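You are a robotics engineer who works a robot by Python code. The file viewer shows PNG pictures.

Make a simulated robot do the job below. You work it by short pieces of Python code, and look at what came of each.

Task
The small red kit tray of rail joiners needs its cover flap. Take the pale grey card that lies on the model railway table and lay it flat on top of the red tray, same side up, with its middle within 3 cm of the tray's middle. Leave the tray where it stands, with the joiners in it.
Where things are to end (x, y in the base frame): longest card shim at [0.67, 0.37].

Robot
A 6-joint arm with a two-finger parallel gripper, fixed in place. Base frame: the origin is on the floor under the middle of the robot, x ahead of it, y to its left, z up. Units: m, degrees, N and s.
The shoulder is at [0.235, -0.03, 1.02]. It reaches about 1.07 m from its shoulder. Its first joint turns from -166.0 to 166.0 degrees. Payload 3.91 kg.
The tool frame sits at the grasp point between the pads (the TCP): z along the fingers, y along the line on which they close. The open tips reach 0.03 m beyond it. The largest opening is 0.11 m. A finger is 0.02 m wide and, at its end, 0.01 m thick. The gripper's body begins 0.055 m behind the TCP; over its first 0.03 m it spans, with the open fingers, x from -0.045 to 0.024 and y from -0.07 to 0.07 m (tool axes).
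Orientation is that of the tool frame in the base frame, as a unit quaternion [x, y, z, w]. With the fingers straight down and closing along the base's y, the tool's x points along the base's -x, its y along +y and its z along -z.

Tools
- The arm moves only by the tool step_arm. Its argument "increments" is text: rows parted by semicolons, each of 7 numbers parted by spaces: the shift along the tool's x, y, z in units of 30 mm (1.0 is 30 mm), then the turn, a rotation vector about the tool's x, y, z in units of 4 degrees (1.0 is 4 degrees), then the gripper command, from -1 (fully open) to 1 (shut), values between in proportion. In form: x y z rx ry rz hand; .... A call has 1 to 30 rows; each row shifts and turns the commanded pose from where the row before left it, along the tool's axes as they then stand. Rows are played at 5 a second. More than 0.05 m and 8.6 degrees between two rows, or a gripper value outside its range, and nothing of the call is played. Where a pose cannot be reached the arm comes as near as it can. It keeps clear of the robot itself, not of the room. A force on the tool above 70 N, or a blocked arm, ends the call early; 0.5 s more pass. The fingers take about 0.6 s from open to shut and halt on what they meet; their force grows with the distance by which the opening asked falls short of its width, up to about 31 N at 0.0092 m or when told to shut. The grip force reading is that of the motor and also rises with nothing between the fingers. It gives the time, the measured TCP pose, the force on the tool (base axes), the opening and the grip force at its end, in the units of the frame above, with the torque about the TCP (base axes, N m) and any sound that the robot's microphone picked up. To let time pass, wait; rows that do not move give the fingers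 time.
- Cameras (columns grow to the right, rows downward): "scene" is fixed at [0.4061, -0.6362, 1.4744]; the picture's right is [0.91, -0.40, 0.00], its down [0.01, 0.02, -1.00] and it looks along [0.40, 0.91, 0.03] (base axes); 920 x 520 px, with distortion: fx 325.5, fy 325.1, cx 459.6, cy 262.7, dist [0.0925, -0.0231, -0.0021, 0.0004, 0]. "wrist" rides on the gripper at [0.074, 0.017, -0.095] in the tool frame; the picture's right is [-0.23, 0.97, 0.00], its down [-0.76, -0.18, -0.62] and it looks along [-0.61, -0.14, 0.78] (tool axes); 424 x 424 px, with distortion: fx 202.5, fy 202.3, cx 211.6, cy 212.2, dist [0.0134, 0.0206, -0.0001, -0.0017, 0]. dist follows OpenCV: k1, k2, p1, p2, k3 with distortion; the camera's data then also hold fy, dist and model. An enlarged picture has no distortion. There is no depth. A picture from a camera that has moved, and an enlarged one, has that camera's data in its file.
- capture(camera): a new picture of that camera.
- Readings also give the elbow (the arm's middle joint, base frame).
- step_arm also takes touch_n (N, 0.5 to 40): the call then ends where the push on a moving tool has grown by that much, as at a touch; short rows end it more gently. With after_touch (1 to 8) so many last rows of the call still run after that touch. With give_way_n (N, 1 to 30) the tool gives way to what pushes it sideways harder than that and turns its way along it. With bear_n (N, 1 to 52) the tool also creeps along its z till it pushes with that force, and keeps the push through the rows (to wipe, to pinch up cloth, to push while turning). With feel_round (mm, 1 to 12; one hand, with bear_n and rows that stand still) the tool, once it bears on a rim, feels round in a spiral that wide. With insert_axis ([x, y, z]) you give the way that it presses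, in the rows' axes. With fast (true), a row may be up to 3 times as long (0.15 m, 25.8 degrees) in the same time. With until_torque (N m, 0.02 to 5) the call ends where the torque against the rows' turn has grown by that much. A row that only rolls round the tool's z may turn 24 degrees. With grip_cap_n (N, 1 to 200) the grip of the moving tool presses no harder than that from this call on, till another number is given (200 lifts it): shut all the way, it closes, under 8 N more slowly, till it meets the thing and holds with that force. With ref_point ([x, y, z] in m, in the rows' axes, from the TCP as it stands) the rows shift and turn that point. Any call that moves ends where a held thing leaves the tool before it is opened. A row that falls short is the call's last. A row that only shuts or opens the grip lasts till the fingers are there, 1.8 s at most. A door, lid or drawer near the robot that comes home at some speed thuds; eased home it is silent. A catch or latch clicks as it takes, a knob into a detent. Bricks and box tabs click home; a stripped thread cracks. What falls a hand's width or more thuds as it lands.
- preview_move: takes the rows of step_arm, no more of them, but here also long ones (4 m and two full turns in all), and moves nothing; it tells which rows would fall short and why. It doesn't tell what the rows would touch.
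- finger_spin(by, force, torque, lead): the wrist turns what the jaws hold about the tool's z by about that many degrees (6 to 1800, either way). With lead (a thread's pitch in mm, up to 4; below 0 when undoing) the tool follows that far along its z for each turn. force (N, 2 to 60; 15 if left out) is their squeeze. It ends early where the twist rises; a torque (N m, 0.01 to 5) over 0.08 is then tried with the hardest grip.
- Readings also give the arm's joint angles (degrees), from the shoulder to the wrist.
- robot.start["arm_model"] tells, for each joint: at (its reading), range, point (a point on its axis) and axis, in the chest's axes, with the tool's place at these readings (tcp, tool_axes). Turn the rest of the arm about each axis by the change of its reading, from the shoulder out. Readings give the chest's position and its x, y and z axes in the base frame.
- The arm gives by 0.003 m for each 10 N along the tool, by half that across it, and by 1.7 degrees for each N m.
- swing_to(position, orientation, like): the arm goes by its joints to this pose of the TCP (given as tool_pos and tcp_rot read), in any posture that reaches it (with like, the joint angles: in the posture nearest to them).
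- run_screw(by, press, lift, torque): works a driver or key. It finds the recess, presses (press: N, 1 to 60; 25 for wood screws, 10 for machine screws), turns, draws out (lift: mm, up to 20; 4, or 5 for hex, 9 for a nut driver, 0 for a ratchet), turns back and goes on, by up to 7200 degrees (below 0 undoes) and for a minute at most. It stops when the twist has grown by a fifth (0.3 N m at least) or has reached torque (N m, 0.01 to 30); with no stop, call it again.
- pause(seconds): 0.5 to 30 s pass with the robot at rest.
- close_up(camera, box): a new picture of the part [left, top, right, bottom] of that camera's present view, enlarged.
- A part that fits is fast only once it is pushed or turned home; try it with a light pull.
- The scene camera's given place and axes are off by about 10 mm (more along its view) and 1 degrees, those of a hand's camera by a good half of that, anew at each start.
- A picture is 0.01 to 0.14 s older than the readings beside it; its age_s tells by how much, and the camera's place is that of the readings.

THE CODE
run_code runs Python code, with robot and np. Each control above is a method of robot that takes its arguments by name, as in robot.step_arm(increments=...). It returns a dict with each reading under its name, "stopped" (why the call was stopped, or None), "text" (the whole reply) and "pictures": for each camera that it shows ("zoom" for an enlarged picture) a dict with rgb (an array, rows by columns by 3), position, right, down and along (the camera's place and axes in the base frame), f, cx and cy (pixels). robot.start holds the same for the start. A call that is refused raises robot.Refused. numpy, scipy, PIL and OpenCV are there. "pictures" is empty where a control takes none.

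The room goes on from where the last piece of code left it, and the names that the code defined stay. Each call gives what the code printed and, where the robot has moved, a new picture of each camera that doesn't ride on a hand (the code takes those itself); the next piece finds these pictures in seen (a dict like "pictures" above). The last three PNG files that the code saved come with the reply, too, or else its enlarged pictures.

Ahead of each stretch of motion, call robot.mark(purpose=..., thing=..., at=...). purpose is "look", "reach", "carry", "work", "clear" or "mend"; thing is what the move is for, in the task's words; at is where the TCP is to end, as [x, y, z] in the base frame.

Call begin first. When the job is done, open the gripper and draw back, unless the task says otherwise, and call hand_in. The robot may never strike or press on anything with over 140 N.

Request:
begin()

```text
The code runs in /workdir/runs/start0.
time: 0.0
tool_pos: [0.3233, 0.4506, 1.1507]
tcp_rot: [0.0, 1.0, 0.001, 0.0]
contact_force: [-0.5, 0.4, 0.2]
torque: [0.02, 0.01, -0.03]
opening: 0.11
gripper_force: 0.1
joint angles: [-79.6, 3.3, 0.0, 104.5, 0.0, 72.1, 79.6]
elbow: [0.2491, 0.0344, 1.4445]
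chest position: [0.2358, 0.0009, 1.0193]
chest axes: [[1.0, 0.0, -0.0001], [0.0, 1.0, -0.0001], [0.0001, 0.0001, 1.0]]
at 0 s; pictures: scene
```

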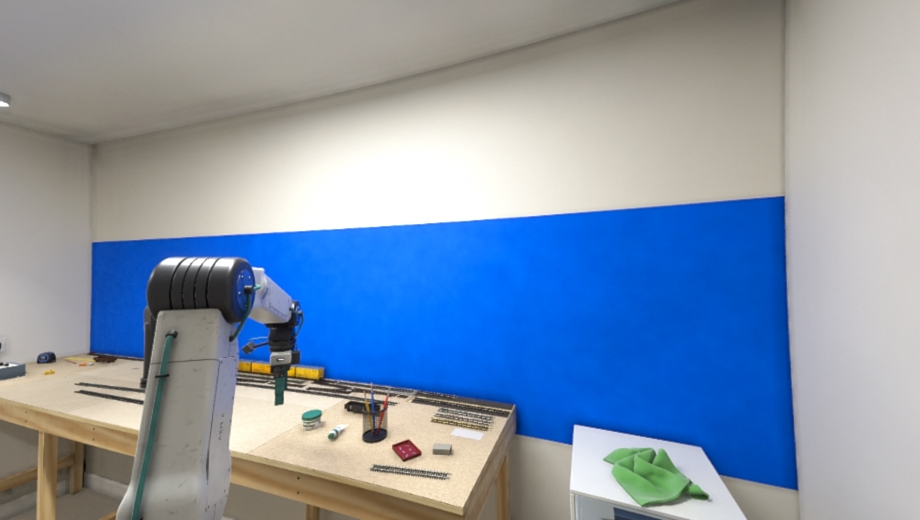

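```python
from PIL import Image
import cv2
print(robot.start.keys())
print(robot.start['arm_model'])
for k,v in robot.start['pictures']['scene'].items():
    if k!='rgb': print(k,v)
r=robot.close_up(camera='scene',box=[340,370,530,510])
z1=r['pictures']['zoom']
print({k:v for k,v in z1.items() if k!='rgb'}, z1['rgb'].shape)
Image.fromarray(z1['rgb']).save('z1.png')
r=robot.capture(camera='wrist')
w0=r['pictures']['wrist']
print({k:v for k,v in w0.items() if k!='rgb'})
Image.fromarray(w0['rgb']).resize((848,848)).save('w0.png')
```

```text
dict_keys(['stopped', 'text', 'time', 'tool_pos', 'tcp_rot', 'contact_force', 'torque', 'opening', 'gripper_force', 'joint angles', 'elbow', 'chest position', 'chest axes', 'pictures', 'arm_model'])
{'at': [-79.61, 3.33, 0.0, 104.48, -0.01, 72.13, 79.64], 'range': [[-164.0, 164.0], [-84.0, 118.0], [0.0, 0.0], [2.0, 147.0], [-164.0, 164.0], [-115.0, 115.0], [-172.0, 172.0]], 'point': [[-0.0001, -0.0301, -0.1499], [-0.0001, -0.0301, 0.0001], [0.0013, -0.0227, 0.1289], [0.0118, 0.0351, 0.427], [0.0378, 0.1764, 0.4243], [0.088, 0.4503, 0.3349], [0.088, 0.4503, 0.2649]], 'axis': [[0.0001, 0.0001, -1.0], [-0.9836, 0.1804, -0.0001], [0.0, 0.0, 0.0], [-0.9836, 0.1804, -0.0001], [0.1717, 0.9365, -0.3058], [-0.9836, 0.1803, -0.0003], [0.0004, 0.001, -1.0]], 'slides': [False, False, False, False, False, False, False], 'tcp': [0.0881, 0.4505, 0.1299], 'tool_axes': [[-1.0, 0.0005, -0.0004], [0.0005, 1.0, 0.001], [0.0004, 0.001, -1.0]]}
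position [ 0.4061 -0.6362  1.4744]
right [ 0.9146 -0.4044  0.    ]
down [ 0.0103  0.0234 -0.9997]
along [0.4042 0.9143 0.0255]
f 325.5
cx 459.6
cy 262.7
fy 325.1
dist [ 0.0925 -0.0231 -0.0021  0.0004  0.    ]
model radial
age_s 0.099
{'position': array([ 0.4061, -0.6362,  1.4744]), 'right': array([ 0.9146, -0.4044,  0.    ]), 'down': array([ 0.0103,  0.0234, -0.9997]), 'along': array([0.4042, 0.9143, 0.0255]), 'f': 1268.4, 'cx': 553.2, 'cy': -411.5, 'age_s': 0.099} (518, 920, 3)
{'position': array([0.2484, 0.4675, 1.244 ]), 'right': array([0.227 , 0.9739, 0.0014]), 'down': array([ 0.7607, -0.1782,  0.6241]), 'along': array([ 0.6081, -0.1407, -0.7814]), 'f': 202.5, 'cx': 211.6, 'cy': 212.2, 'fy': 202.3, 'dist': array([ 0.0134,  0.0206, -0.0001, -0.0017,  0.    ]), 'model': 'radial', 'age_s': 0.032}
at 0 s; pictures: z1.png, w0.png
```

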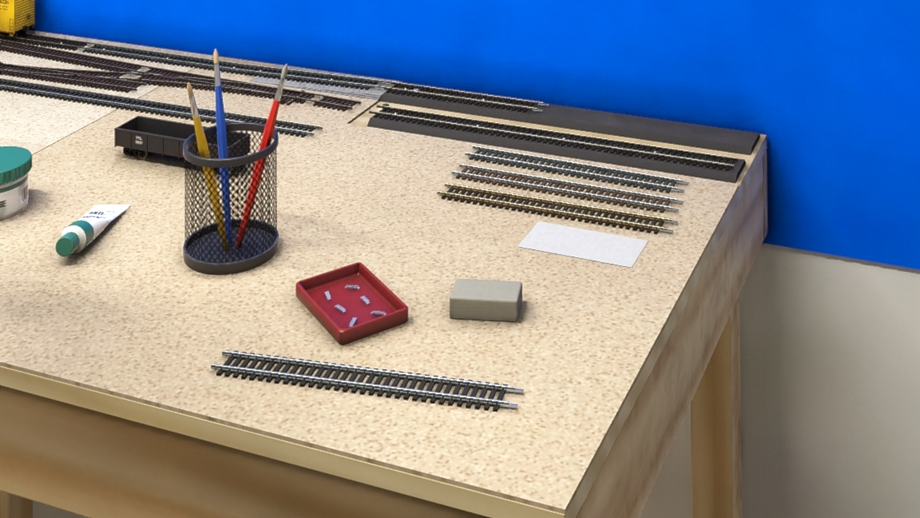

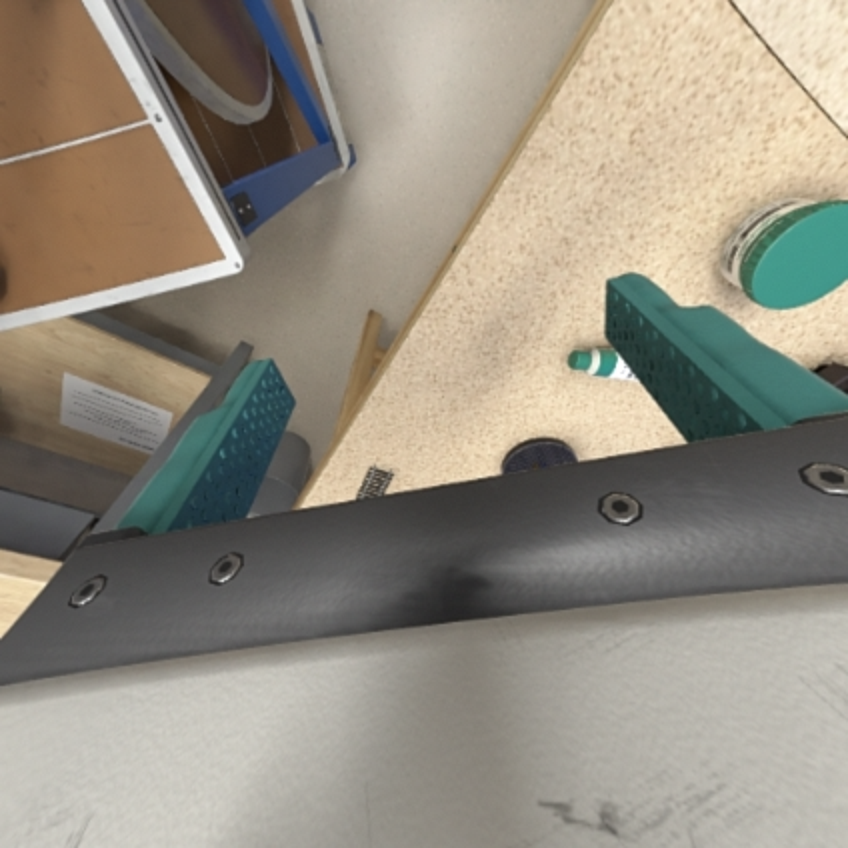

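```python
r=robot.close_up(camera='scene',box=[435,410,515,455])
z2=r['pictures']['zoom']
print({k:v for k,v in z2.items() if k!='rgb'}, z2['rgb'].shape)
Image.fromarray(z2['rgb']).save('z2.png')
r=robot.close_up(camera='scene',box=[380,425,460,470])
z3=r['pictures']['zoom']
print({k:v for k,v in z3.items() if k!='rgb'}, z3['rgb'].shape)
Image.fromarray(z3['rgb']).save('z3.png')
r=robot.close_up(camera='scene',box=[200,300,420,470])
z4=r['pictures']['zoom']
print({k:v for k,v in z4.items() if k!='rgb'}, z4['rgb'].shape)
Image.fromarray(z4['rgb']).save('z4.png')
```

```text
{'position': array([ 0.4061, -0.6362,  1.4744]), 'right': array([ 0.9146, -0.4044,  0.    ]), 'down': array([ 0.0103,  0.0234, -0.9997]), 'along': array([0.4042, 0.9143, 0.0255]), 'f': 3808.4, 'cx': 283.2, 'cy': -1688.5, 'age_s': 0.099} (518, 920, 3)
{'position': array([ 0.4061, -0.6362,  1.4744]), 'right': array([ 0.9146, -0.4044,  0.    ]), 'down': array([ 0.0103,  0.0234, -0.9997]), 'along': array([0.4042, 0.9143, 0.0255]), 'f': 3827.3, 'cx': 915.3, 'cy': -1862.9, 'age_s': 0.099} (518, 920, 3)
{'position': array([ 0.4061, -0.6362,  1.4744]), 'right': array([ 0.9146, -0.4044,  0.    ]), 'down': array([ 0.0103,  0.0234, -0.9997]), 'along': array([0.4042, 0.9143, 0.0255]), 'f': 1017.4, 'cx': 908.2, 'cy': -112.9, 'age_s': 0.099} (518, 920, 3)
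at 0 s; pictures: z2.png, z3.png, z4.png
```

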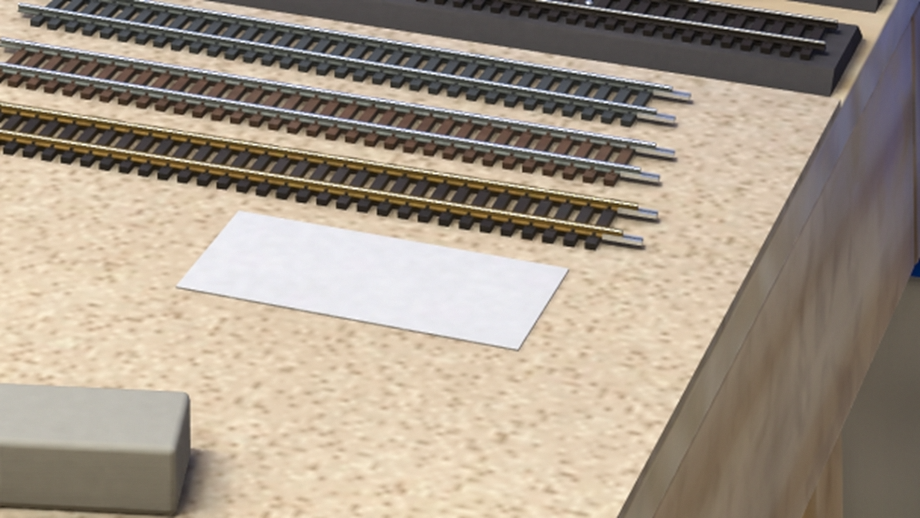

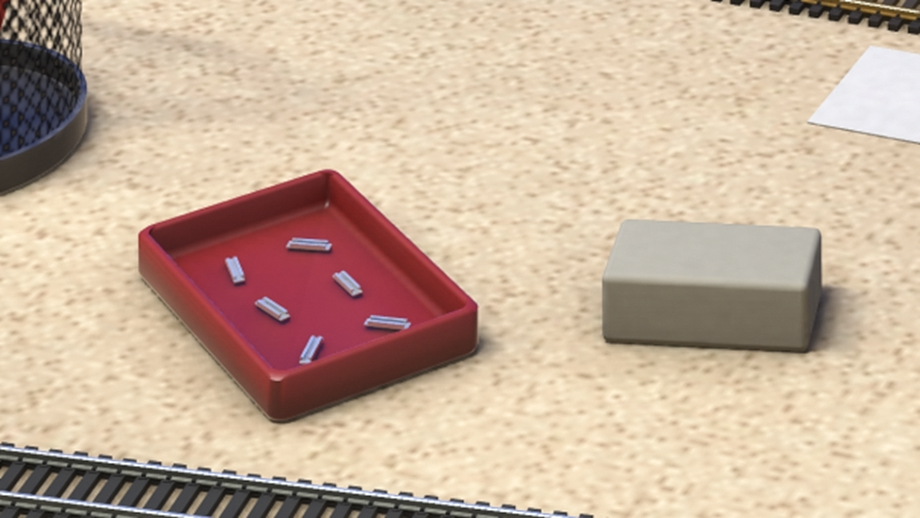

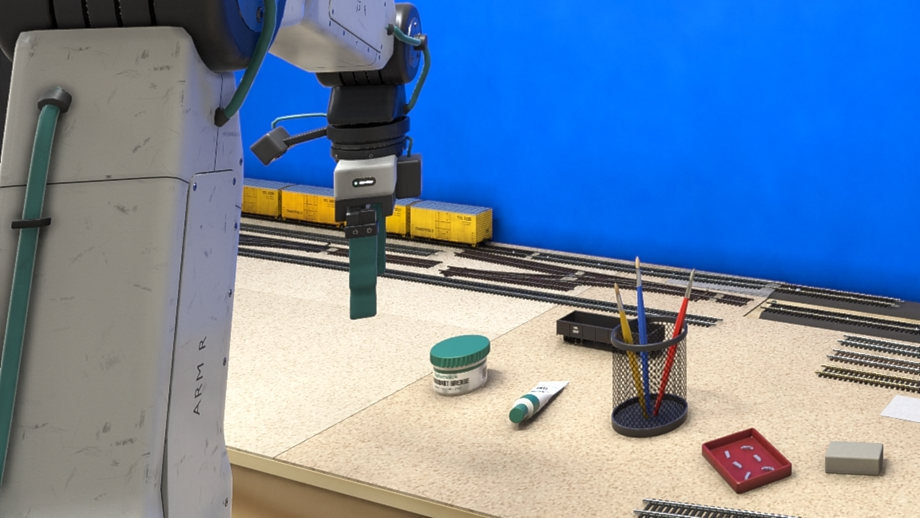

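```python
np.set_printoptions(precision=4,suppress=True)
def ray(p,u,v):
    if 'dist' in p and p.get('dist') is not None:
        K=np.array([[p['f'],0,p['cx']],[0,p.get('fy',p['f']),p['cy']],[0,0,1]])
        x,y=cv2.undistortPoints(np.array([[[u,v]]],float),K,np.array(p['dist'],float))[0,0]
    else:
        x=(u-p['cx'])/p['f']; y=(v-p['cy'])/p['f']
    d=np.array(p['along'])+x*np.array(p['right'])+y*np.array(p['down'])
    return np.array(p['position']),d/np.linalg.norm(d)
def onz(p,u,v,z):
    o,d=ray(p,u,v); return o+d*(z-o[2])/d[2]
def tri(rs):
    A=np.zeros((3,3));b=np.zeros(3)
    for o,d in rs:
        M=np.eye(3)-np.outer(d,d);A+=M;b+=M@o
    x=np.linalg.solve(A,b)
    return x,[np.linalg.norm(np.cross(x-o,d)) for o,d in rs]
def proj(p,X):
    X=np.atleast_2d(np.array(X,float))-np.array(p['position'])
    c=np.stack([X@p['right'],X@p['down'],X@p['along']],1)
    if 'dist' in p and p.get('dist') is not None:
        K=np.array([[p['f'],0,p['cx']],[0,p.get('fy',p['f']),p['cy']],[0,0,1]])
        return cv2.projectPoints(c,np.zeros(3),np.zeros(3),K,np.array(p['dist'],float))[0][:,0]
    return np.stack([p['cx']+p['f']*c[:,0]/c[:,2],p['cy']+p['f']*c[:,1]/c[:,2]],1)
print('tube cap',tri([ray(z4,516,416),ray(w0,573/2,360/2)]))
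print('jar lid',tri([ray(z4,460,345),ray(w0,812/2,252/2)]))
print('track end',tri([ray(z1,220,361),ray(w0,380/2,468/2)]))
for z in [0.85,0.88,0.9,0.92,0.95]:
    print(z)
    print(' tray',np.mean([onz(z3,u,v,z+0.014) for u,v in [(137,232),(329,167),(481,304),(276,378)]],0))
    c=np.array([onz(z2,u,v,z) for u,v in [(238,211),(569,269),(519,349),(177,286)]])
    print(' card',c[:,:2].round(4).tolist(),np.linalg.norm(c-np.roll(c,1,0),axis=1))
```

```text
tube cap (array([0.4639, 0.5601, 0.9237]), [np.float64(0.006617009301624391), np.float64(0.006617009301624628)])
jar lid (array([0.4046, 0.7147, 0.9476]), [np.float64(0.010920315869773095), np.float64(0.01092031586977302)])
track end (array([0.5631, 0.3463, 0.9157]), [np.float64(0.006497568929341879), np.float64(0.006497568929341987)])
0.85
 tray [0.7097 0.5042 0.864 ]
 card [[0.932, 0.5922], [1.0174, 0.5094], [0.9778, 0.4693], [0.8927, 0.5519]] [0.0563 0.119  0.0564 0.1186]
0.88
 tray [0.6948 0.4481 0.894 ]
 card [[0.9067, 0.5332], [0.9881, 0.4544], [0.9503, 0.4162], [0.8693, 0.4948]] [0.0536 0.1133 0.0537 0.1129]
0.9
 tray [0.6848 0.4108 0.914 ]
 card [[0.8899, 0.4938], [0.9685, 0.4177], [0.932, 0.3808], [0.8537, 0.4568]] [0.0518 0.1094 0.0519 0.1091]
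0.92
 tray [0.6749 0.3734 0.934 ]
 card [[0.873, 0.4545], [0.9489, 0.381], [0.9137, 0.3454], [0.8381, 0.4187]] [0.05   0.1056 0.0501 0.1053]
0.95
 tray [0.66   0.3173 0.964 ]
 card [[0.8478, 0.3955], [0.9195, 0.3259], [0.8862, 0.2922], [0.8148, 0.3616]] [0.0473 0.0999 0.0474 0.0996]
at 0 s; pictures: none, as the robot has not moved
```

```python
Z=0.92
c=np.array([onz(z2,u,v,Z) for u,v in [(238,211),(569,269),(519,349),(177,286)]])
cc=c.mean(0); a=(c[1]-c[0]+c[2]-c[3]); a/=np.linalg.norm(a); b=np.array([-a[1],a[0],0])
print(cc,a,b,np.degrees(np.arctan2(a[1],a[0])))
def loc(p): return np.array([(p-cc)@a,(p-cc)@b])
for n,p,u,v,z in [('edge',z2,838,103,Z),('edge',z2,617,516,Z),('edge2',z2,845,103,Z),('edge2',z2,640,516,Z),('corner',z1,565,508,Z),('front',z1,0,361,Z),('backcorner',z1,767,135,Z),
  ('track tie',z2,590,249,Z),('track tie',z2,240,194,Z),('joiner',z2,644,242,Z+.003),('block',z3,603,341,Z),('block',z3,808,351,Z),('blocktop',z3,822,230,Z+.02),('blocktop',z3,622,220,Z+.02),
  ('tray',z3,137,232,Z+.014),('tray',z3,329,167,Z+.014),('tray',z3,481,304,Z+.014),('tray',z3,276,378,Z+.014),('traybottom',z3,277,423,Z),('cup',z1,231,252,Z),('track',z1,520,398,Z),('track',z1,220,361,Z)]:
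    P=onz(p,u,v,z); print(n,P,loc(P))
r=robot.close_up(camera='scene',box=[440,380,690,520])
z5=r['pictures']['zoom']
Image.fromarray(z5['rgb']).save('z5.png')
r=robot.close_up(camera='scene',box=[465,425,505,448])
z6=r['pictures']['zoom']
Image.fromarray(z6['rgb']).save('z6.png')
r=robot.close_up(camera='scene',box=[430,470,518,520])
z7=r['pictures']['zoom']
Image.fromarray(z7['rgb']).save('z7.png')
```

```text
[0.8934 0.3999 0.92  ] [ 0.7178 -0.6962  0.    ] [0.6962 0.7178 0.    ] -44.12409790980607
edge [1.0821 0.4438 0.92  ] [0.1048 0.1628]
edge [0.8975 0.2582 0.92  ] [ 0.1016 -0.0989]
edge2 [1.0841 0.4428 0.92  ] [0.107  0.1636]
edge2 [0.903  0.2557 0.92  ] [ 0.1073 -0.0968]
corner [0.7393 0.0992 0.92  ] [ 0.0987 -0.3232]
front [0.4171 0.4139 0.92  ] [-0.3517 -0.3216]
backcorner [1.1761 0.5352 0.92  ] [0.1087 0.2939]
track tie [0.9605 0.3893 0.92  ] [0.0555 0.0391]
track tie [0.878  0.4645 0.92  ] [-0.0561  0.0356]
joiner [0.9745 0.3811 0.923 ] [0.0713 0.0429]
block [0.7442 0.332  0.92  ] [-0.0599 -0.1527]
block [0.7917 0.3057 0.92  ] [-0.0075 -0.1384]
blocktop [0.8035 0.3245 0.94  ] [-0.0121 -0.1167]
blocktop [0.7562 0.3511 0.94  ] [-0.0646 -0.1306]
tray [0.638  0.4093 0.934 ] [-0.19   -0.1711]
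tray [0.6947 0.4224 0.934 ] [-0.1583 -0.1222]
tray [0.7123 0.3371 0.934 ] [-0.0863 -0.1712]
tray [0.6546 0.3248 0.934 ] [-0.1192 -0.2202]
traybottom [0.6562 0.3296 0.92  ] [-0.1214 -0.2157]
cup [0.6037 0.5109 0.92  ] [-0.2853 -0.1221]
track [0.7562 0.2145 0.92  ] [ 0.0306 -0.2286]
track [0.5679 0.3472 0.92  ] [-0.1971 -0.2645]
at 0 s; pictures: z5.png, z6.png, z7.png
```

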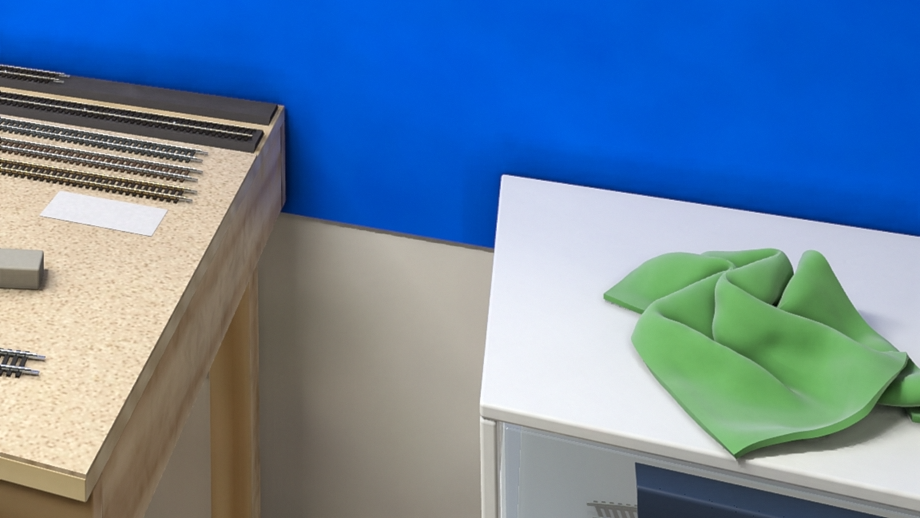

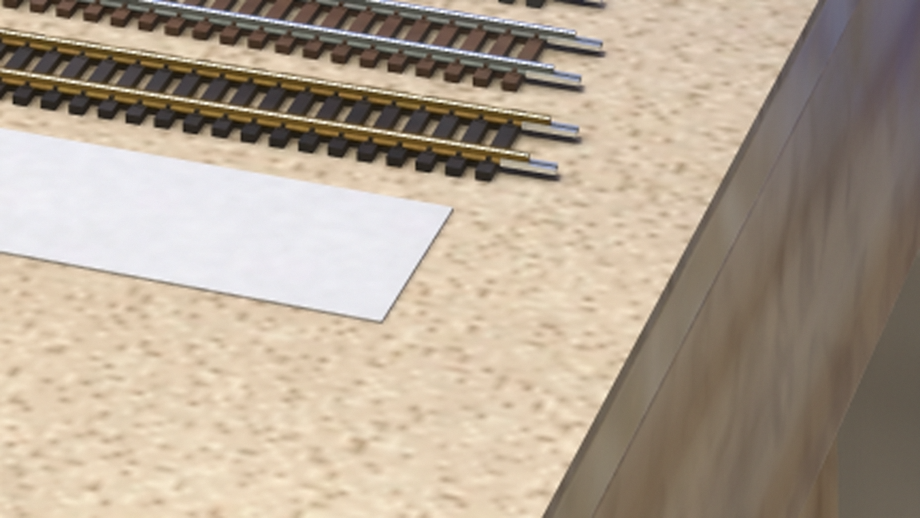

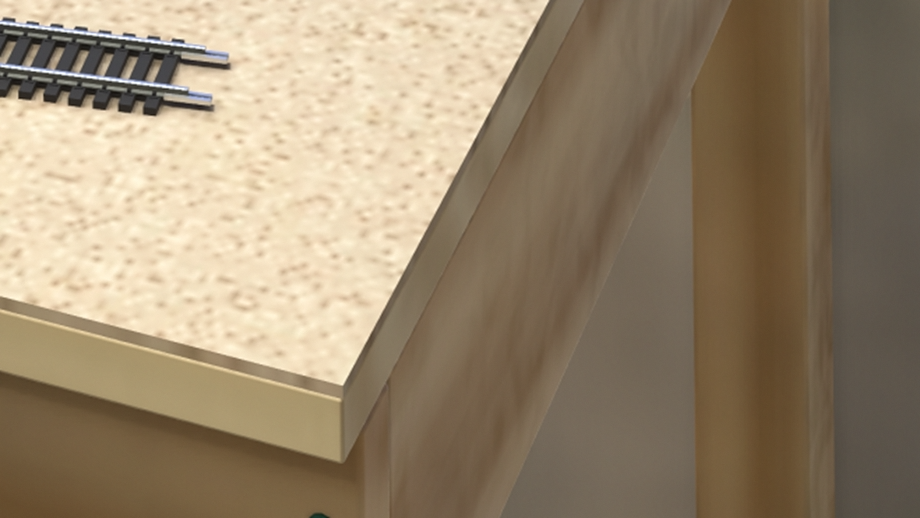

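```python
r=robot.close_up(camera='scene',box=[230,330,330,410])
z8=r['pictures']['zoom']
Image.fromarray(z8['rgb']).save('z8.png')
r=robot.close_up(camera='wrist',box=[280,120,400,240])
z9=r['pictures']['zoom']
Image.fromarray(z9['rgb']).save('z9.png')
r=robot.close_up(camera='wrist',box=[60,160,180,280])
z10=r['pictures']['zoom']
Image.fromarray(z10['rgb']).save('z10.png')
print({k:v for k,v in z9.items() if k!='rgb'}, z9['rgb'].shape)
print({k:v for k,v in z10.items() if k!='rgb'}, z10['rgb'].shape)
# brush tips, assuming they are at the cup's range
cup=np.array([0.6037,0.5109,0.92])
for u,v in [(189,83),(215,49),(286,65)]:
    o,d=ray(z1,u,v); t=np.linalg.norm((cup-o)[:2])/np.linalg.norm(d[:2]); print(o+d*t)
```

```text
{'position': array([0.2484, 0.4675, 1.244 ]), 'right': array([0.227 , 0.9739, 0.0014]), 'down': array([ 0.7607, -0.1782,  0.6241]), 'along': array([ 0.6081, -0.1407, -0.7814]), 'f': 717.6, 'cx': -235.7, 'cy': 325.3, 'age_s': 0.032} (424, 424, 3)
{'position': array([0.2484, 0.4675, 1.244 ]), 'right': array([0.227 , 0.9739, 0.0014]), 'down': array([ 0.7607, -0.1782,  0.6241]), 'along': array([ 0.6081, -0.1407, -0.7814]), 'f': 716.1, 'cx': 531.1, 'cy': 184.4, 'age_s': 0.032} (424, 424, 3)
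[0.5676 0.5165 1.0705]
[0.5891 0.5133 1.098 ]
[0.6493 0.5021 1.0792]
at 0 s; pictures: z8.png, z9.png, z10.png
```

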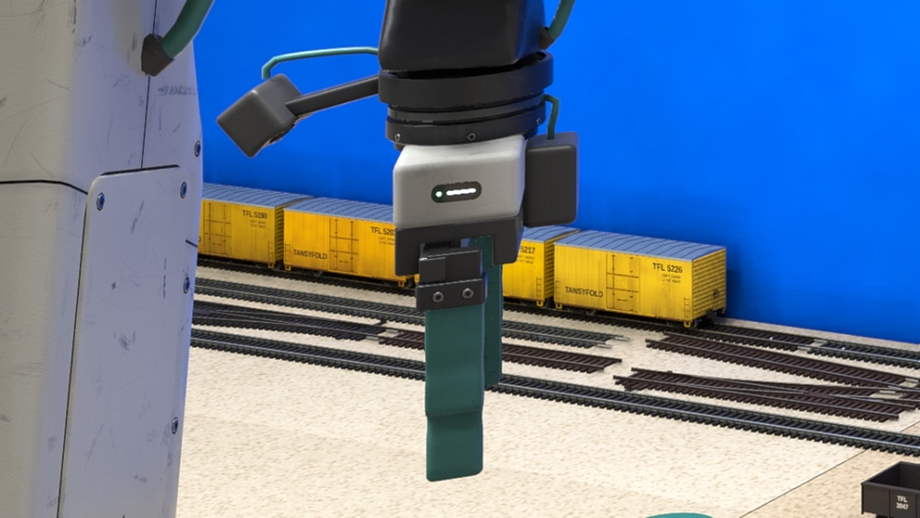

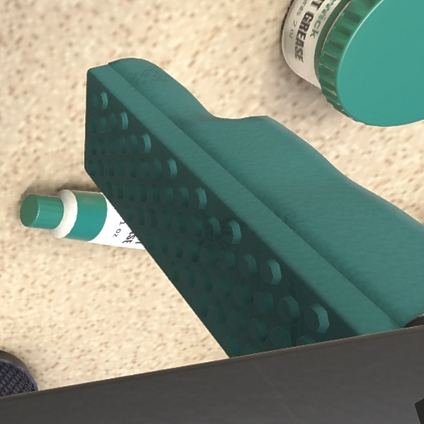

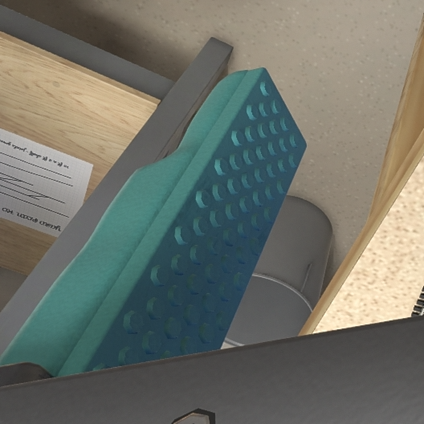

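```python
from scipy.spatial.transform import Rotation as Rot, Slerp
def Rdown(yaw):
    return Rot.from_euler('z',yaw,degrees=True)*Rot.from_quat([0,1,0,0])
def g_of(w): return float(np.clip(1-2*w/0.11,-1,1))
S={'p':np.array(robot.start['tool_pos'],float),'R':Rot.from_quat(robot.start['tcp_rot']),'g':-1.0}
def rows_for(poses,p=None,R=None):
    p=S['p'].copy() if p is None else p; R=S['R'] if R is None else R
    out=[]
    for (q,Q,g) in poses:
        d=R.inv().apply(q-p)/0.03; rv=np.degrees((R.inv()*Q).as_rotvec())/4
        out.append(' '.join('%.5f'%x for x in [*d,*rv,g])); p,R=q,Q
    return '; '.join(out)
def seg(p1,R1,g1,n,p0=None,R0=None,g0=None,ctrl=None):
    p0=S['p'] if p0 is None else p0; R0=S['R'] if R0 is None else R0; g0=S['g'] if g0 is None else g0
    sl=Slerp([0,1],Rot.concatenate([R0,R1])); out=[]
    P=[np.array(p0,float)]+[np.array(c_,float) for c_ in (ctrl or [])]+[np.array(p1,float)]
    for i in range(1,n+1):
        t=i/n; s=t*t*(3-2*t)
        Q=P
        while len(Q)>1: Q=[Q[j]*(1-s)+Q[j+1]*s for j in range(len(Q)-1)]
        out.append((Q[0],sl(s),g0+(g1-g0)*s))
    return out
def go(poses,**kw):
    global last
    r=robot.step_arm(increments=rows_for(poses),**kw); last=r
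    print(r['text'])
    if r['stopped']:
        S['p']=np.array(r['tool_pos'],float); S['R']=Rot.from_quat(r['tcp_rot'])
    else:
        S['p']=poses[-1][0].copy(); S['R']=poses[-1][1]
    S['g']=poses[-1][2]
    return r
def wpic(name):
    r=robot.capture(camera='wrist'); w=r['pictures']['wrist']
    w['tp']=np.array(last['tool_pos'],float); w['tR']=Rot.from_quat(last['tcp_rot'])
    Image.fromarray(w['rgb']).resize((848,848),Image.LANCZOS).save(name+'.png'); return w
def zoom(cam,box,name=None):
    z=robot.close_up(camera=cam,box=[int(x) for x in box])['pictures']['zoom']
    z['tp']=np.array(last['tool_pos'],float); z['tR']=Rot.from_quat(last['tcp_rot'])
    if name:
        im=Image.fromarray(z['rgb'])
        if cam=='wrist': im=im.resize((im.width*2,im.height*2),Image.LANCZOS)
        im.save(name+'.png')
    return z
last=robot.start
for w in (w0,z9,z10): w['tp']=S['p'].copy(); w['tR']=S['R']
P=seg([0.72,0.38,1.115],Rdown(-35),g_of(0.03),14)
print(robot.preview_move(increments=rows_for(P+[(np.array([0.96,0.33,0.945]),Rdown(-44),0.0),(np.array([0.683,0.33,0.96]),Rdown(-79),0.0)]))['text'])
robot.mark(purpose='reach',thing='pale grey card',at=[0.893,0.40,0.951])
r=go(P)
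w1=wpic('w1')
```

```text
every row is in reach
time: 3.2
tool_pos: [0.7187, 0.3796, 1.1145]
tcp_rot: [0.3, 0.954, -0.002, 0.0]
contact_force: [-0.8, 0.8, -0.5]
torque: [0.0, -0.02, -0.01]
opening: 0.0306
gripper_force: 0.1
joint angles: [-40.3, 23.6, 0.0, 82.3, -0.2, 74.3, 75.3]
elbow: [0.3967, 0.1053, 1.3972]
joints allow a turn about the tool's z of: [90.0, -240.0]
chest position: [0.2358, 0.0009, 1.0193]
chest axes: [[1.0, 0.0, -0.0001], [0.0, 1.0, -0.0001], [0.0001, 0.0001, 1.0]]
at 3 s; pictures: scene, w1.png
```

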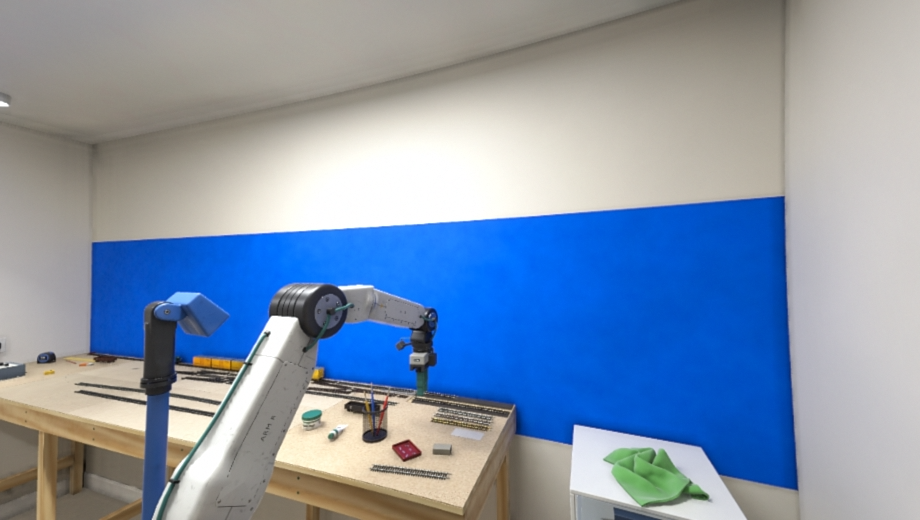

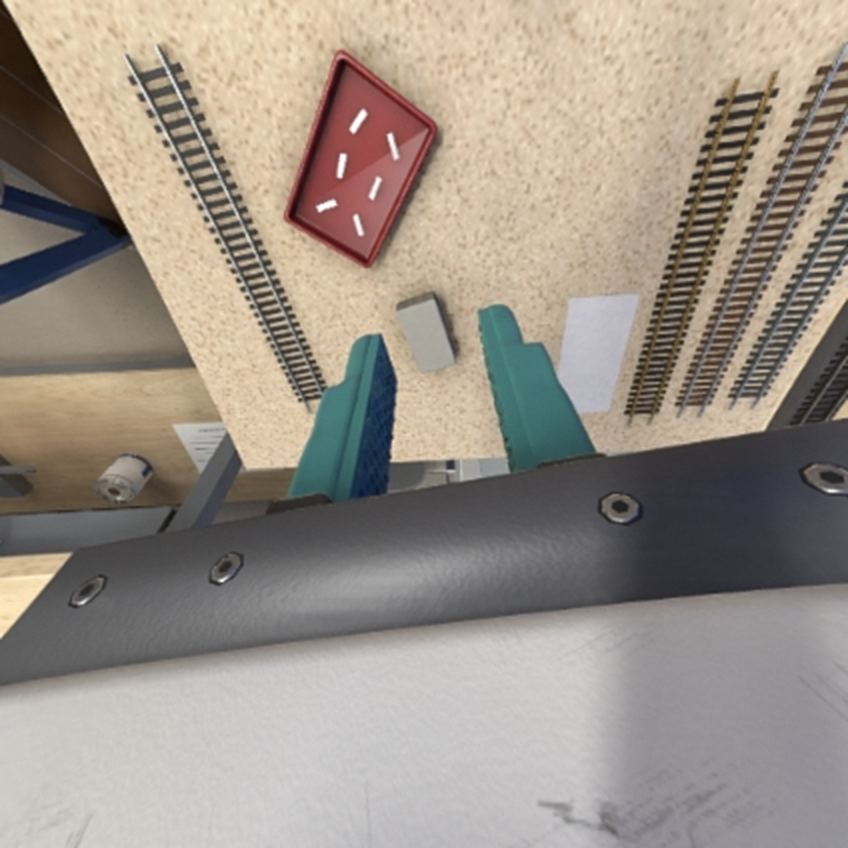

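```python
t1=zoom('wrist',[120,18,240,138],'t1')
c1=zoom('wrist',[255,135,345,225],'c1')
f1=zoom('wrist',[165,125,275,235],'f1')
s1=zoom('scene',[385,345,465,405])
```

```text
at 3 s; pictures: t1.png, c1.png, f1.png
```

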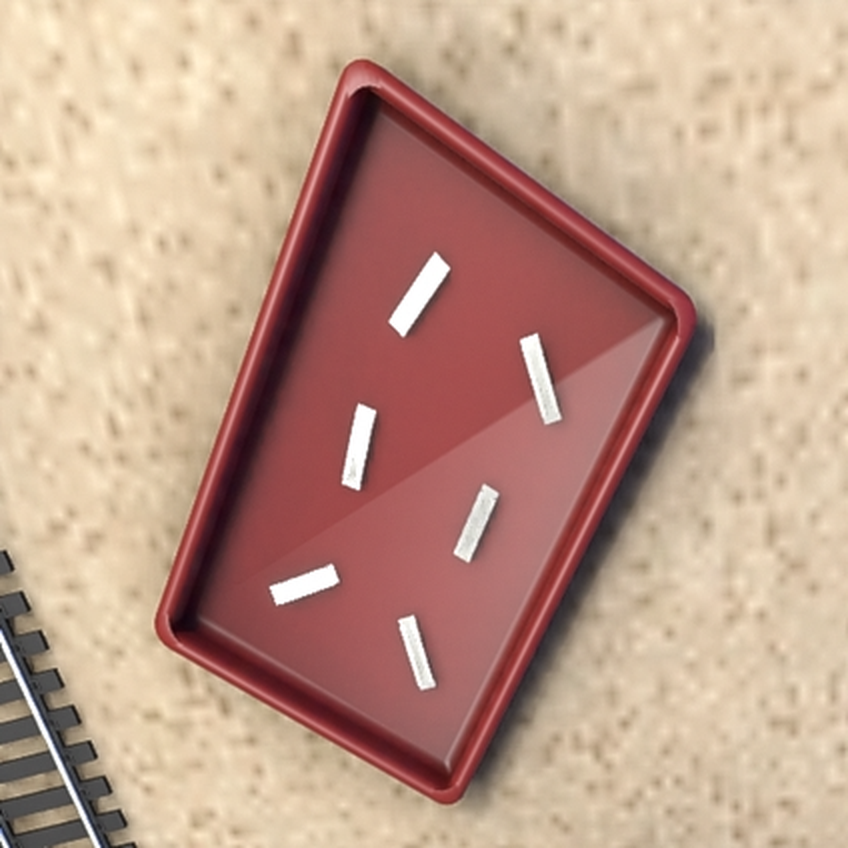

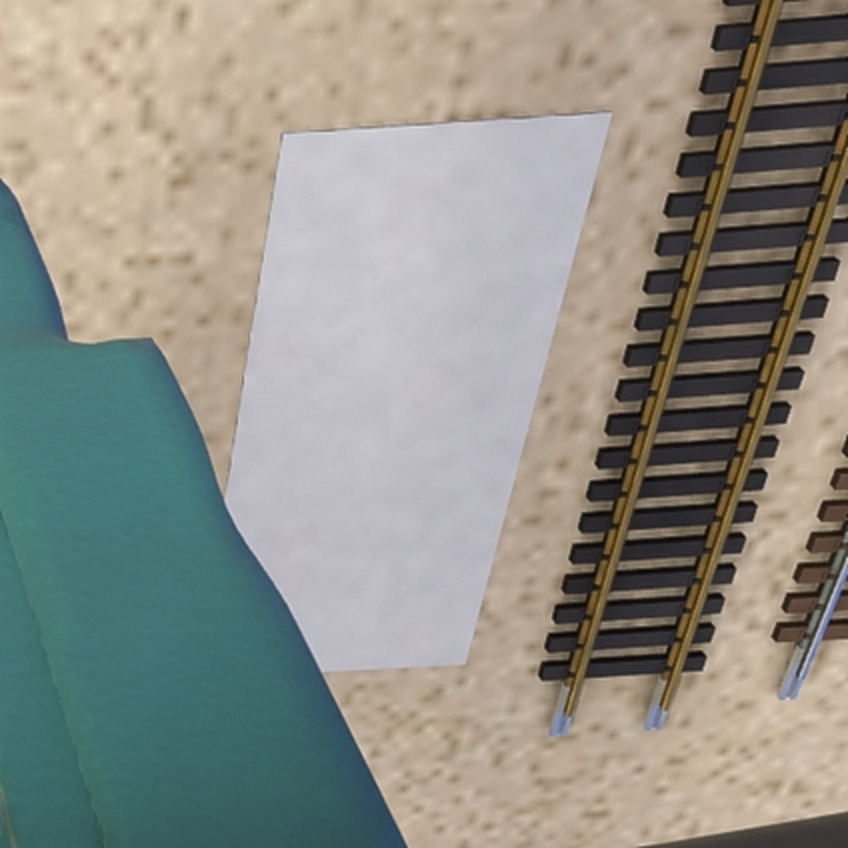

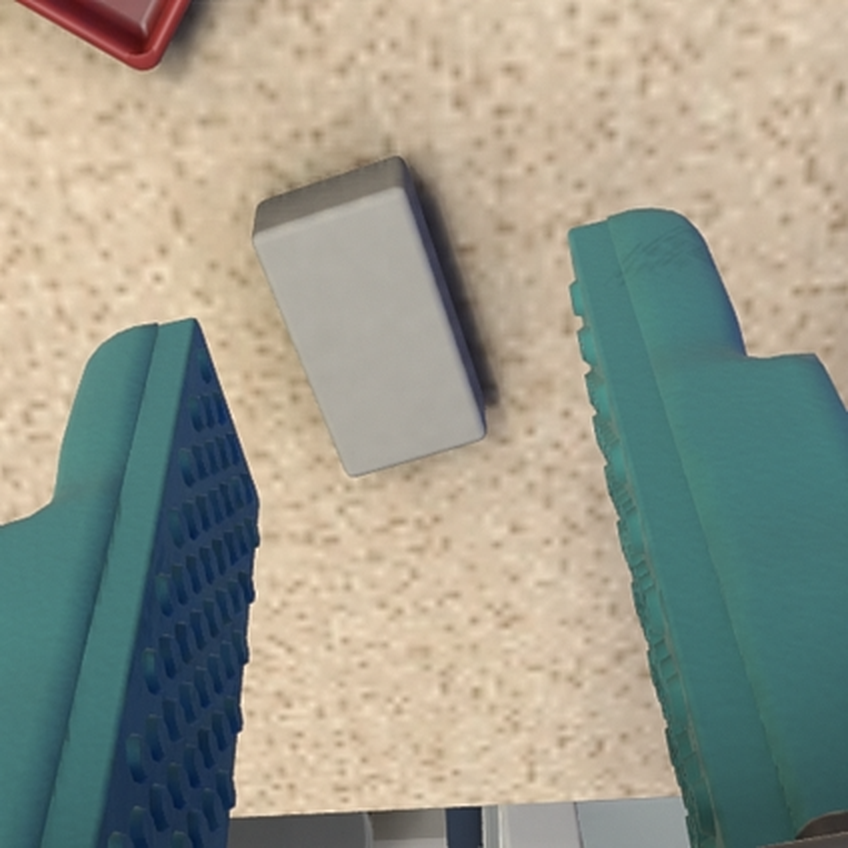

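```python
cw=[(611,112),(466,664),None,(283,133)]
cs=[(238,211),(569,269),(519,349),(177,286)]
for s_,w_ in zip(cs,cw):
    if w_: print(tri([ray(z2,*s_),ray(c1,w_[0]/2,w_[1]/2)]), onz(c1,w_[0]/2,w_[1]/2,0.92))
tw=[(352,47),(704,309),(455,812),(151,637)]
ts=[(137,232),(329,167),(481,304),(276,378)]
for s_,w_ in zip(ts,tw):
    print(tri([ray(z3,*s_),ray(t1,w_[0]/2,w_[1]/2)]), onz(t1,w_[0]/2,w_[1]/2,0.934))
print('edge',onz(f1,232/2,816/2,.92),onz(f1,680/2,796/2,.92),onz(w1,245/2,469/2,.92))
def tool2base(w,x): return w['tp']+w['tR'].apply(x)
for w,y,sc in [(f1,0.0153,2),(f1,-0.0153,2),(z9,0.055,1),(z10,-0.055,1)]:
    print(y,proj(w,[tool2base(w,[0.01,y,0.03]),tool2base(w,[-0.01,y,0.03])])*sc)
for w in (w0,w1):
    print(w['tR'].inv().apply(w['position']-w['tp']), w['tR'].inv().apply(w['along']))
```

```text
(array([0.8693, 0.459 , 0.9145]), [np.float64(0.006526194794931165), np.float64(0.006526194794931321)]) [0.8579 0.4588 0.92  ]
(array([0.9463, 0.3833, 0.9153]), [np.float64(0.00514263240407469), np.float64(0.005142632404074661)]) [0.935  0.3849 0.92  ]
(array([0.8331, 0.4218, 0.9156]), [np.float64(0.006841431250465023), np.float64(0.006841431250464888)]) [0.823  0.4229 0.92  ]
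(array([0.6318, 0.4184, 0.9316]), [np.float64(0.008106441288123893), np.float64(0.008106441288123904)]) [0.6243 0.4208 0.934 ]
(array([0.6895, 0.4306, 0.9303]), [np.float64(0.007208962254877881), np.float64(0.007208962254877775)]) [0.6823 0.4323 0.934 ]
(array([0.7071, 0.3423, 0.9307]), [np.float64(0.006661008337915571), np.float64(0.006661008337915408)]) [0.7002 0.3451 0.934 ]
(array([0.6488, 0.3308, 0.9316]), [np.float64(0.007139785713747369), np.float64(0.007139785713747297)]) [0.6421 0.3335 0.934 ]
edge [0.8303 0.2054 0.92  ] [0.9103 0.2873 0.92  ] [0.7284 0.0999 0.92  ]
0.0153 [[504.3887 333.8923]
 [539.9185 519.9215]]
-0.0153 [[172.4979 403.8494]
 [233.1101 579.1641]]
0.055 [[ 49.0327 136.4085]
 [ 47.5942 229.1319]]
-0.055 [[259.3595 111.5725]
 [300.8091 186.0532]]
[ 0.0749  0.0171 -0.0933] [-0.6081 -0.1423  0.7811]
[ 0.0739  0.017  -0.0965] [-0.6065 -0.1415  0.7824]
at 3 s; pictures: none, as the robot has not moved
```

```python
from scipy.optimize import least_squares
def camR(w): return Rot.from_matrix(np.stack([w['right'],w['down'],w['along']],1))
Rtc0=Rot.concatenate([w['tR'].inv()*camR(w) for w in (w0,w1)]).mean()
ptc0=np.array([0.074,0.017,-0.095])
def nrm(p,u,v):
    if p.get('dist') is not None:
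        K=np.array([[p['f'],0,p['cx']],[0,p.get('fy',p['f']),p['cy']],[0,0,1]])
        return cv2.undistortPoints(np.array([[[u,v]]],float),K,np.array(p['dist'],float))[0,0]
    return np.array([(u-p['cx'])/p['f'],(v-p['cy'])/p['f']])
pts=[(z9,87,69,1,1,.055),(z9,85,171,-1,1,.055),(z10,265,67,1,-1,.055),(z10,307,145,-1,-1,.055),
     (f1,569/2,231/2,1,1,.015),(f1,196/2,318/2,1,-1,.015),(f1,259/2,497/2,-1,-1,.015)]
lns=[(z9,230,355,-1,1,.055),(z10,68,364,1,-1,.055),(z10,205,343,-1,-1,.055),(f1,101/2,845/2,1,-1,.015)]
def padres(x):
    R=Rot.from_rotvec(x[3:6])*Rtc0; p=ptc0+x[:3]; res=[]
    def pr(X):
        c_=R.inv().apply(np.array(X)-p); return c_[:2]/c_[2]
    for w,u,v,sx,sy,h in pts:
        res+=list((pr([sx*(0.01+x[6]),sy*(h+x[7]),0.03+x[8]])-nrm(w,u,v))/0.002)
    for w,u,v,sx,sy,h in lns:
        A=pr([sx*(0.01+x[6]),sy*(h+x[7]),0.03]);B=pr([sx*(0.01+x[6]),sy*(h+x[7]),-0.01]);d=(B-A)/np.linalg.norm(B-A);q=nrm(w,u,v)-A
        res.append((d[0]*q[1]-d[1]*q[0])/0.003)
    res+=list(x[:3]/0.006)+list(x[3:6]/np.radians(0.6))+[x[6]/0.001,x[7]/0.001,x[8]/0.001]
    return np.array(res)
sol=least_squares(padres,np.zeros(9),x_scale=0.001)
print(sol.x[:3],np.degrees(sol.x[3:6]),sol.x[6:],padres(sol.x).round(1))
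print(np.sqrt(np.diag(np.linalg.inv(sol.jac.T@sol.jac))))
HE={'R':Rot.from_rotvec(sol.x[3:6])*Rtc0,'p':ptc0+sol.x[:3]}
def fix(w):
    q=dict(w); M=(w['tR']*HE['R']).as_matrix()
    q['position']=w['tp']+w['tR'].apply(HE['p']); q['right'],q['down'],q['along']=M.T
    return q
for s_,w_ in zip(cs,cw):
    if w_: print(tri([ray(z2,*s_),ray(fix(c1),w_[0]/2,w_[1]/2)]), onz(fix(c1),w_[0]/2,w_[1]/2,0.92))
for s_,w_ in zip(ts,tw):
    print(tri([ray(z3,*s_),ray(fix(t1),w_[0]/2,w_[1]/2)]), onz(fix(t1),w_[0]/2,w_[1]/2,0.934))
print(w1['position'],t1['position'],c1['position'])
```

```text
[-0.0123 -0.0051 -0.001 ] [0.0947 1.3764 0.5381] [-0.0005  0.0009  0.    ] [ 0.6  1.8 -0.1 -0.4 -0.8 -1.2 -1.7 -1.2 -1.2  0.3  1.1 -1.   0.2  0.9
  1.1  1.4  3.  -2.6 -2.1 -0.9 -0.2  0.2  2.3  0.9 -0.5  0.9  0. ]
[0.0005 0.0005 0.0012 0.0032 0.0041 0.0027 0.0001 0.0002 0.001 ]
(array([0.8646, 0.4485, 0.9199]), [np.float64(0.00659507097371007), np.float64(0.006595070973710028)]) [0.8568 0.4489 0.92  ]
(array([0.9401, 0.3744, 0.9191]), [np.float64(0.006906746047662864), np.float64(0.006906746047662747)]) [0.9302 0.3756 0.92  ]
(array([0.8294, 0.4128, 0.9205]), [np.float64(0.0067103893120726435), np.float64(0.006710389312072392)]) [0.8222 0.4137 0.92  ]
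(array([0.632 , 0.4114, 0.9349]), [np.float64(0.006410173847985657), np.float64(0.006410173847985719)]) [0.6256 0.4132 0.934 ]
(array([0.6891, 0.4228, 0.9343]), [np.float64(0.005554669104389518), np.float64(0.0055546691043892905)]) [0.6837 0.4242 0.934 ]
(array([0.7061, 0.3361, 0.9343]), [np.float64(0.005688818062586824), np.float64(0.005688818062586569)]) [0.7006 0.3375 0.934 ]
(array([0.6486, 0.3249, 0.9349]), [np.float64(0.005903603094003363), np.float64(0.005903603094003607)]) [0.6427 0.3261 0.934 ]
[0.668  0.4362 1.2108] [0.668  0.4362 1.2108] [0.668  0.4362 1.2108]
at 3 s; pictures: none, as the robot has not moved
```

```python
robot.mark(purpose='reach',thing='pale grey card',at=[0.877,0.394,0.951])
r=go(seg([0.877,0.394,0.975],Rdown(-45),g_of(0.018),9,ctrl=[[0.865,0.394,1.08]]))
w2=wpic('w2')
c2=zoom('wrist',[140,50,300,210],'c2')
s2=zoom('scene',[430,400,510,445],'s2')
```

```text
time: 5.5
tool_pos: [0.879, 0.3938, 0.9763]
tcp_rot: [0.382, 0.924, -0.002, 0.0]
contact_force: [0.0, 0.5, -0.9]
torque: [0.02, -0.04, 0.01]
opening: 0.0176
gripper_force: 0.1
joint angles: [-33.3, 48.3, 0.0, 59.9, -0.1, 71.9, 78.4]
elbow: [0.5265, 0.1592, 1.2748]
joints allow a turn about the tool's z of: [90.0, -250.0]
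chest position: [0.2358, 0.0009, 1.0193]
chest axes: [[1.0, 0.0, -0.0001], [0.0, 1.0, -0.0001], [0.0001, 0.0001, 1.0]]
at 6 s; pictures: scene, w2.png, c2.png, s2.png
```

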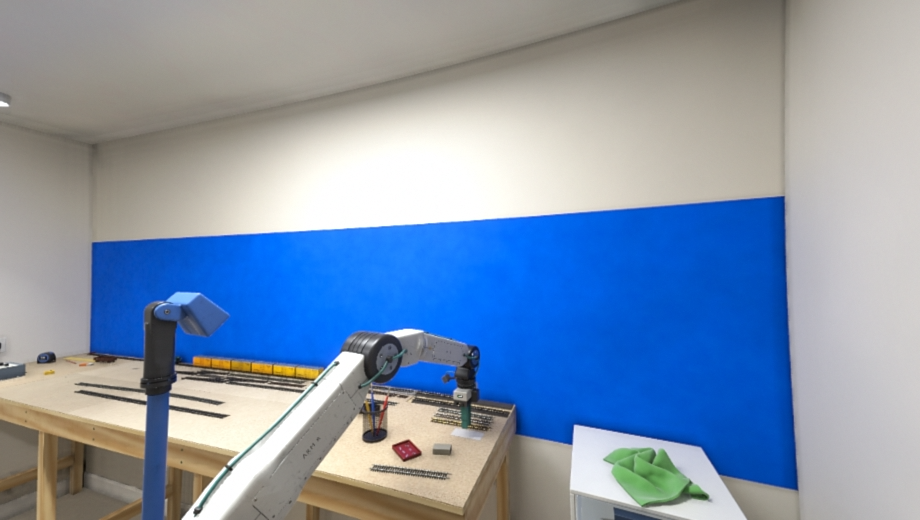

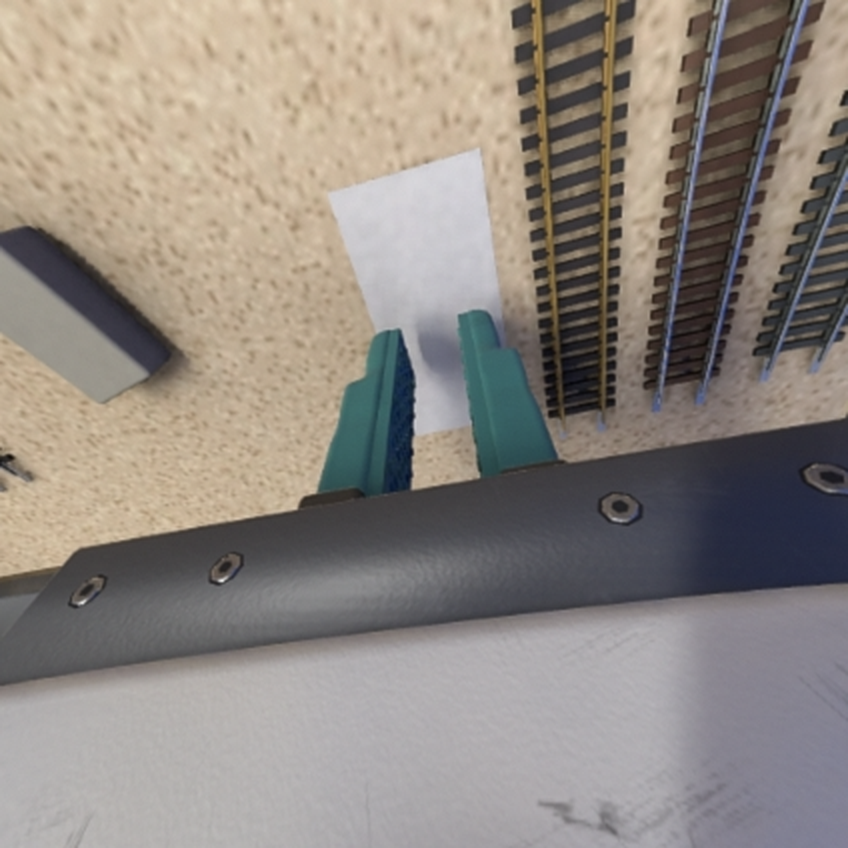

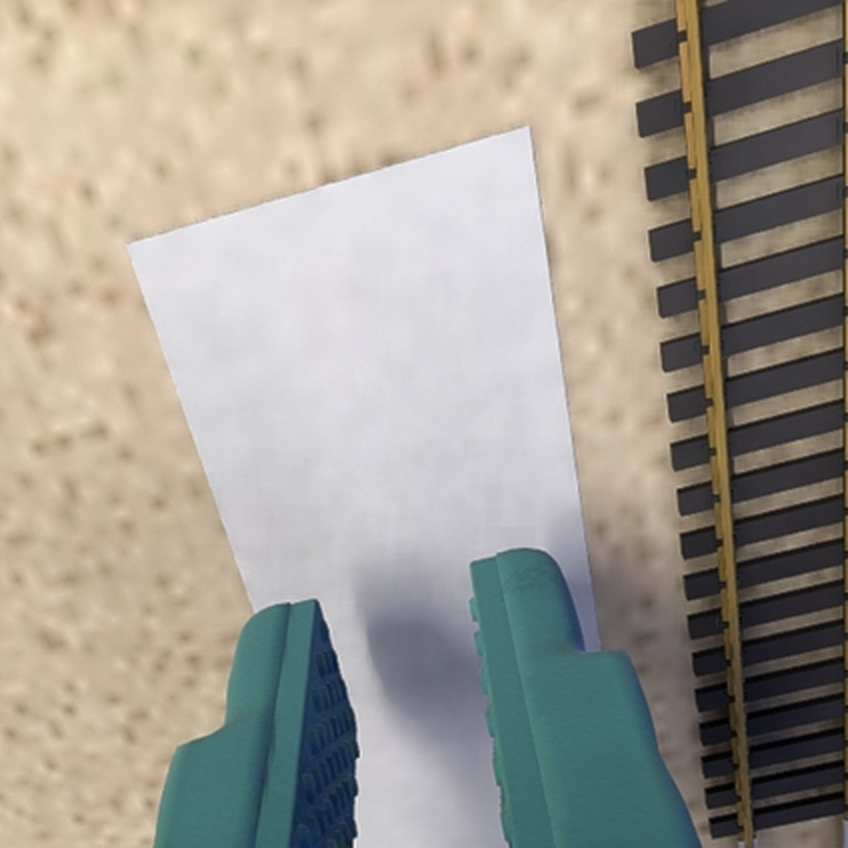

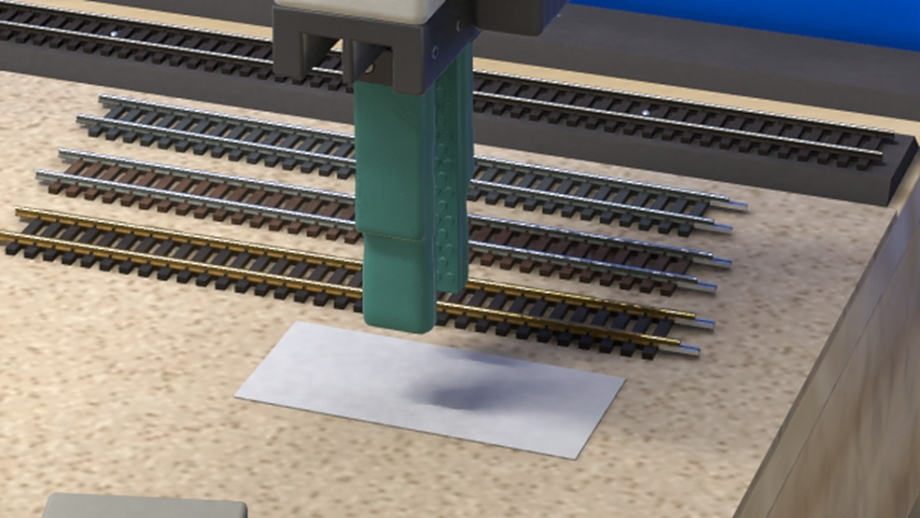

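```python
for a_,b_ in [((611,112),(528,126)),((283,133),(128,244))]:
    print(tri([ray(fix(c1),a_[0]/2,a_[1]/2),ray(fix(c2),b_[0]/2,b_[1]/2)]),onz(fix(c2),b_[0]/2,b_[1]/2,.92))
for z in (0.915,0.92,0.925):
    P_=[onz(fix(c2),u/2,v/2,z) for u,v in [(528,126),(128,244),(598,645),(252,610)]]+[onz(fix(w2),440/2,431/2,z),onz(fix(w2),20/2,574/2,z)]
    print(z,[(c2['tR'].inv().apply(p-c2['tp'])).round(4).tolist() for p in P_])
print(w2['position']-w2['tR'].apply(ptc0))
```

```text
(array([0.8629, 0.4483, 0.9107]), [np.float64(0.00136447053202869), np.float64(0.001364470532028656)]) [0.862  0.4469 0.92  ]
(array([0.8257, 0.4117, 0.9147]), [np.float64(0.0019062026395810737), np.float64(0.0019062026395810507)]) [0.8268 0.4111 0.92  ]
0.915 [[0.0492, 0.0262, 0.0611], [0.0489, -0.0256, 0.0613], [-0.0216, 0.0265, 0.0612], [-0.0031, -0.0256, 0.0614], [-0.0603, -0.0104, 0.0614], [-0.1145, -0.3045, 0.0626]]
0.92 [[0.0496, 0.0258, 0.0561], [0.0493, -0.0245, 0.0563], [-0.0189, 0.026, 0.0562], [-0.001, -0.0244, 0.0564], [-0.0565, -0.0097, 0.0564], [-0.1089, -0.2944, 0.0576]]
0.925 [[0.05, 0.0253, 0.0511], [0.0497, -0.0233, 0.0513], [-0.0163, 0.0255, 0.0512], [0.0011, -0.0232, 0.0514], [-0.0526, -0.009, 0.0514], [-0.1033, -0.2843, 0.0525]]
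[0.8778 0.3935 0.9745]
at 6 s; pictures: none, as the robot has not moved
```

```python
p0=S['p'].copy(); P=[]; dz=0
for s in [0.004,0.005,0.005,0.004,0.002]+[0.001]*18:
    dz+=s; P.append((p0-[0,0,dz],S['R'],S['g']))
r=go(P,touch_n=2.5)
w3=wpic('w3')
print(w3['position']-w3['tR'].apply(ptc0))
c3=zoom('wrist',[120,45,320,245],'c3')
s3=zoom('scene',[430,400,510,445],'s3')
```

```text
time: 8.2
tool_pos: [0.8765, 0.3941, 0.95]
tcp_rot: [0.382, 0.924, -0.002, 0.0]
contact_force: [-0.6, -0.5, 1.3]
torque: [-0.02, -0.01, -0.02]
opening: 0.0175
gripper_force: 0.1
joint angles: [-33.4, 49.1, 0.0, 61.7, -0.1, 69.2, 78.4]
elbow: [0.5319, 0.1654, 1.2708]
joints allow a turn about the tool's z of: [90.0, -250.0]
chest position: [0.2358, 0.0009, 1.0193]
chest axes: [[1.0, 0.0, -0.0001], [0.0, 1.0, -0.0001], [0.0001, 0.0001, 1.0]]
stopped in row 11: the force on the tool changed by as much as was asked; the commanded pose now lies on the row's line, as far along as the tool got
[0.8763 0.392  0.9503]
at 8 s; pictures: scene, w3.png, c3.png, s3.png
```

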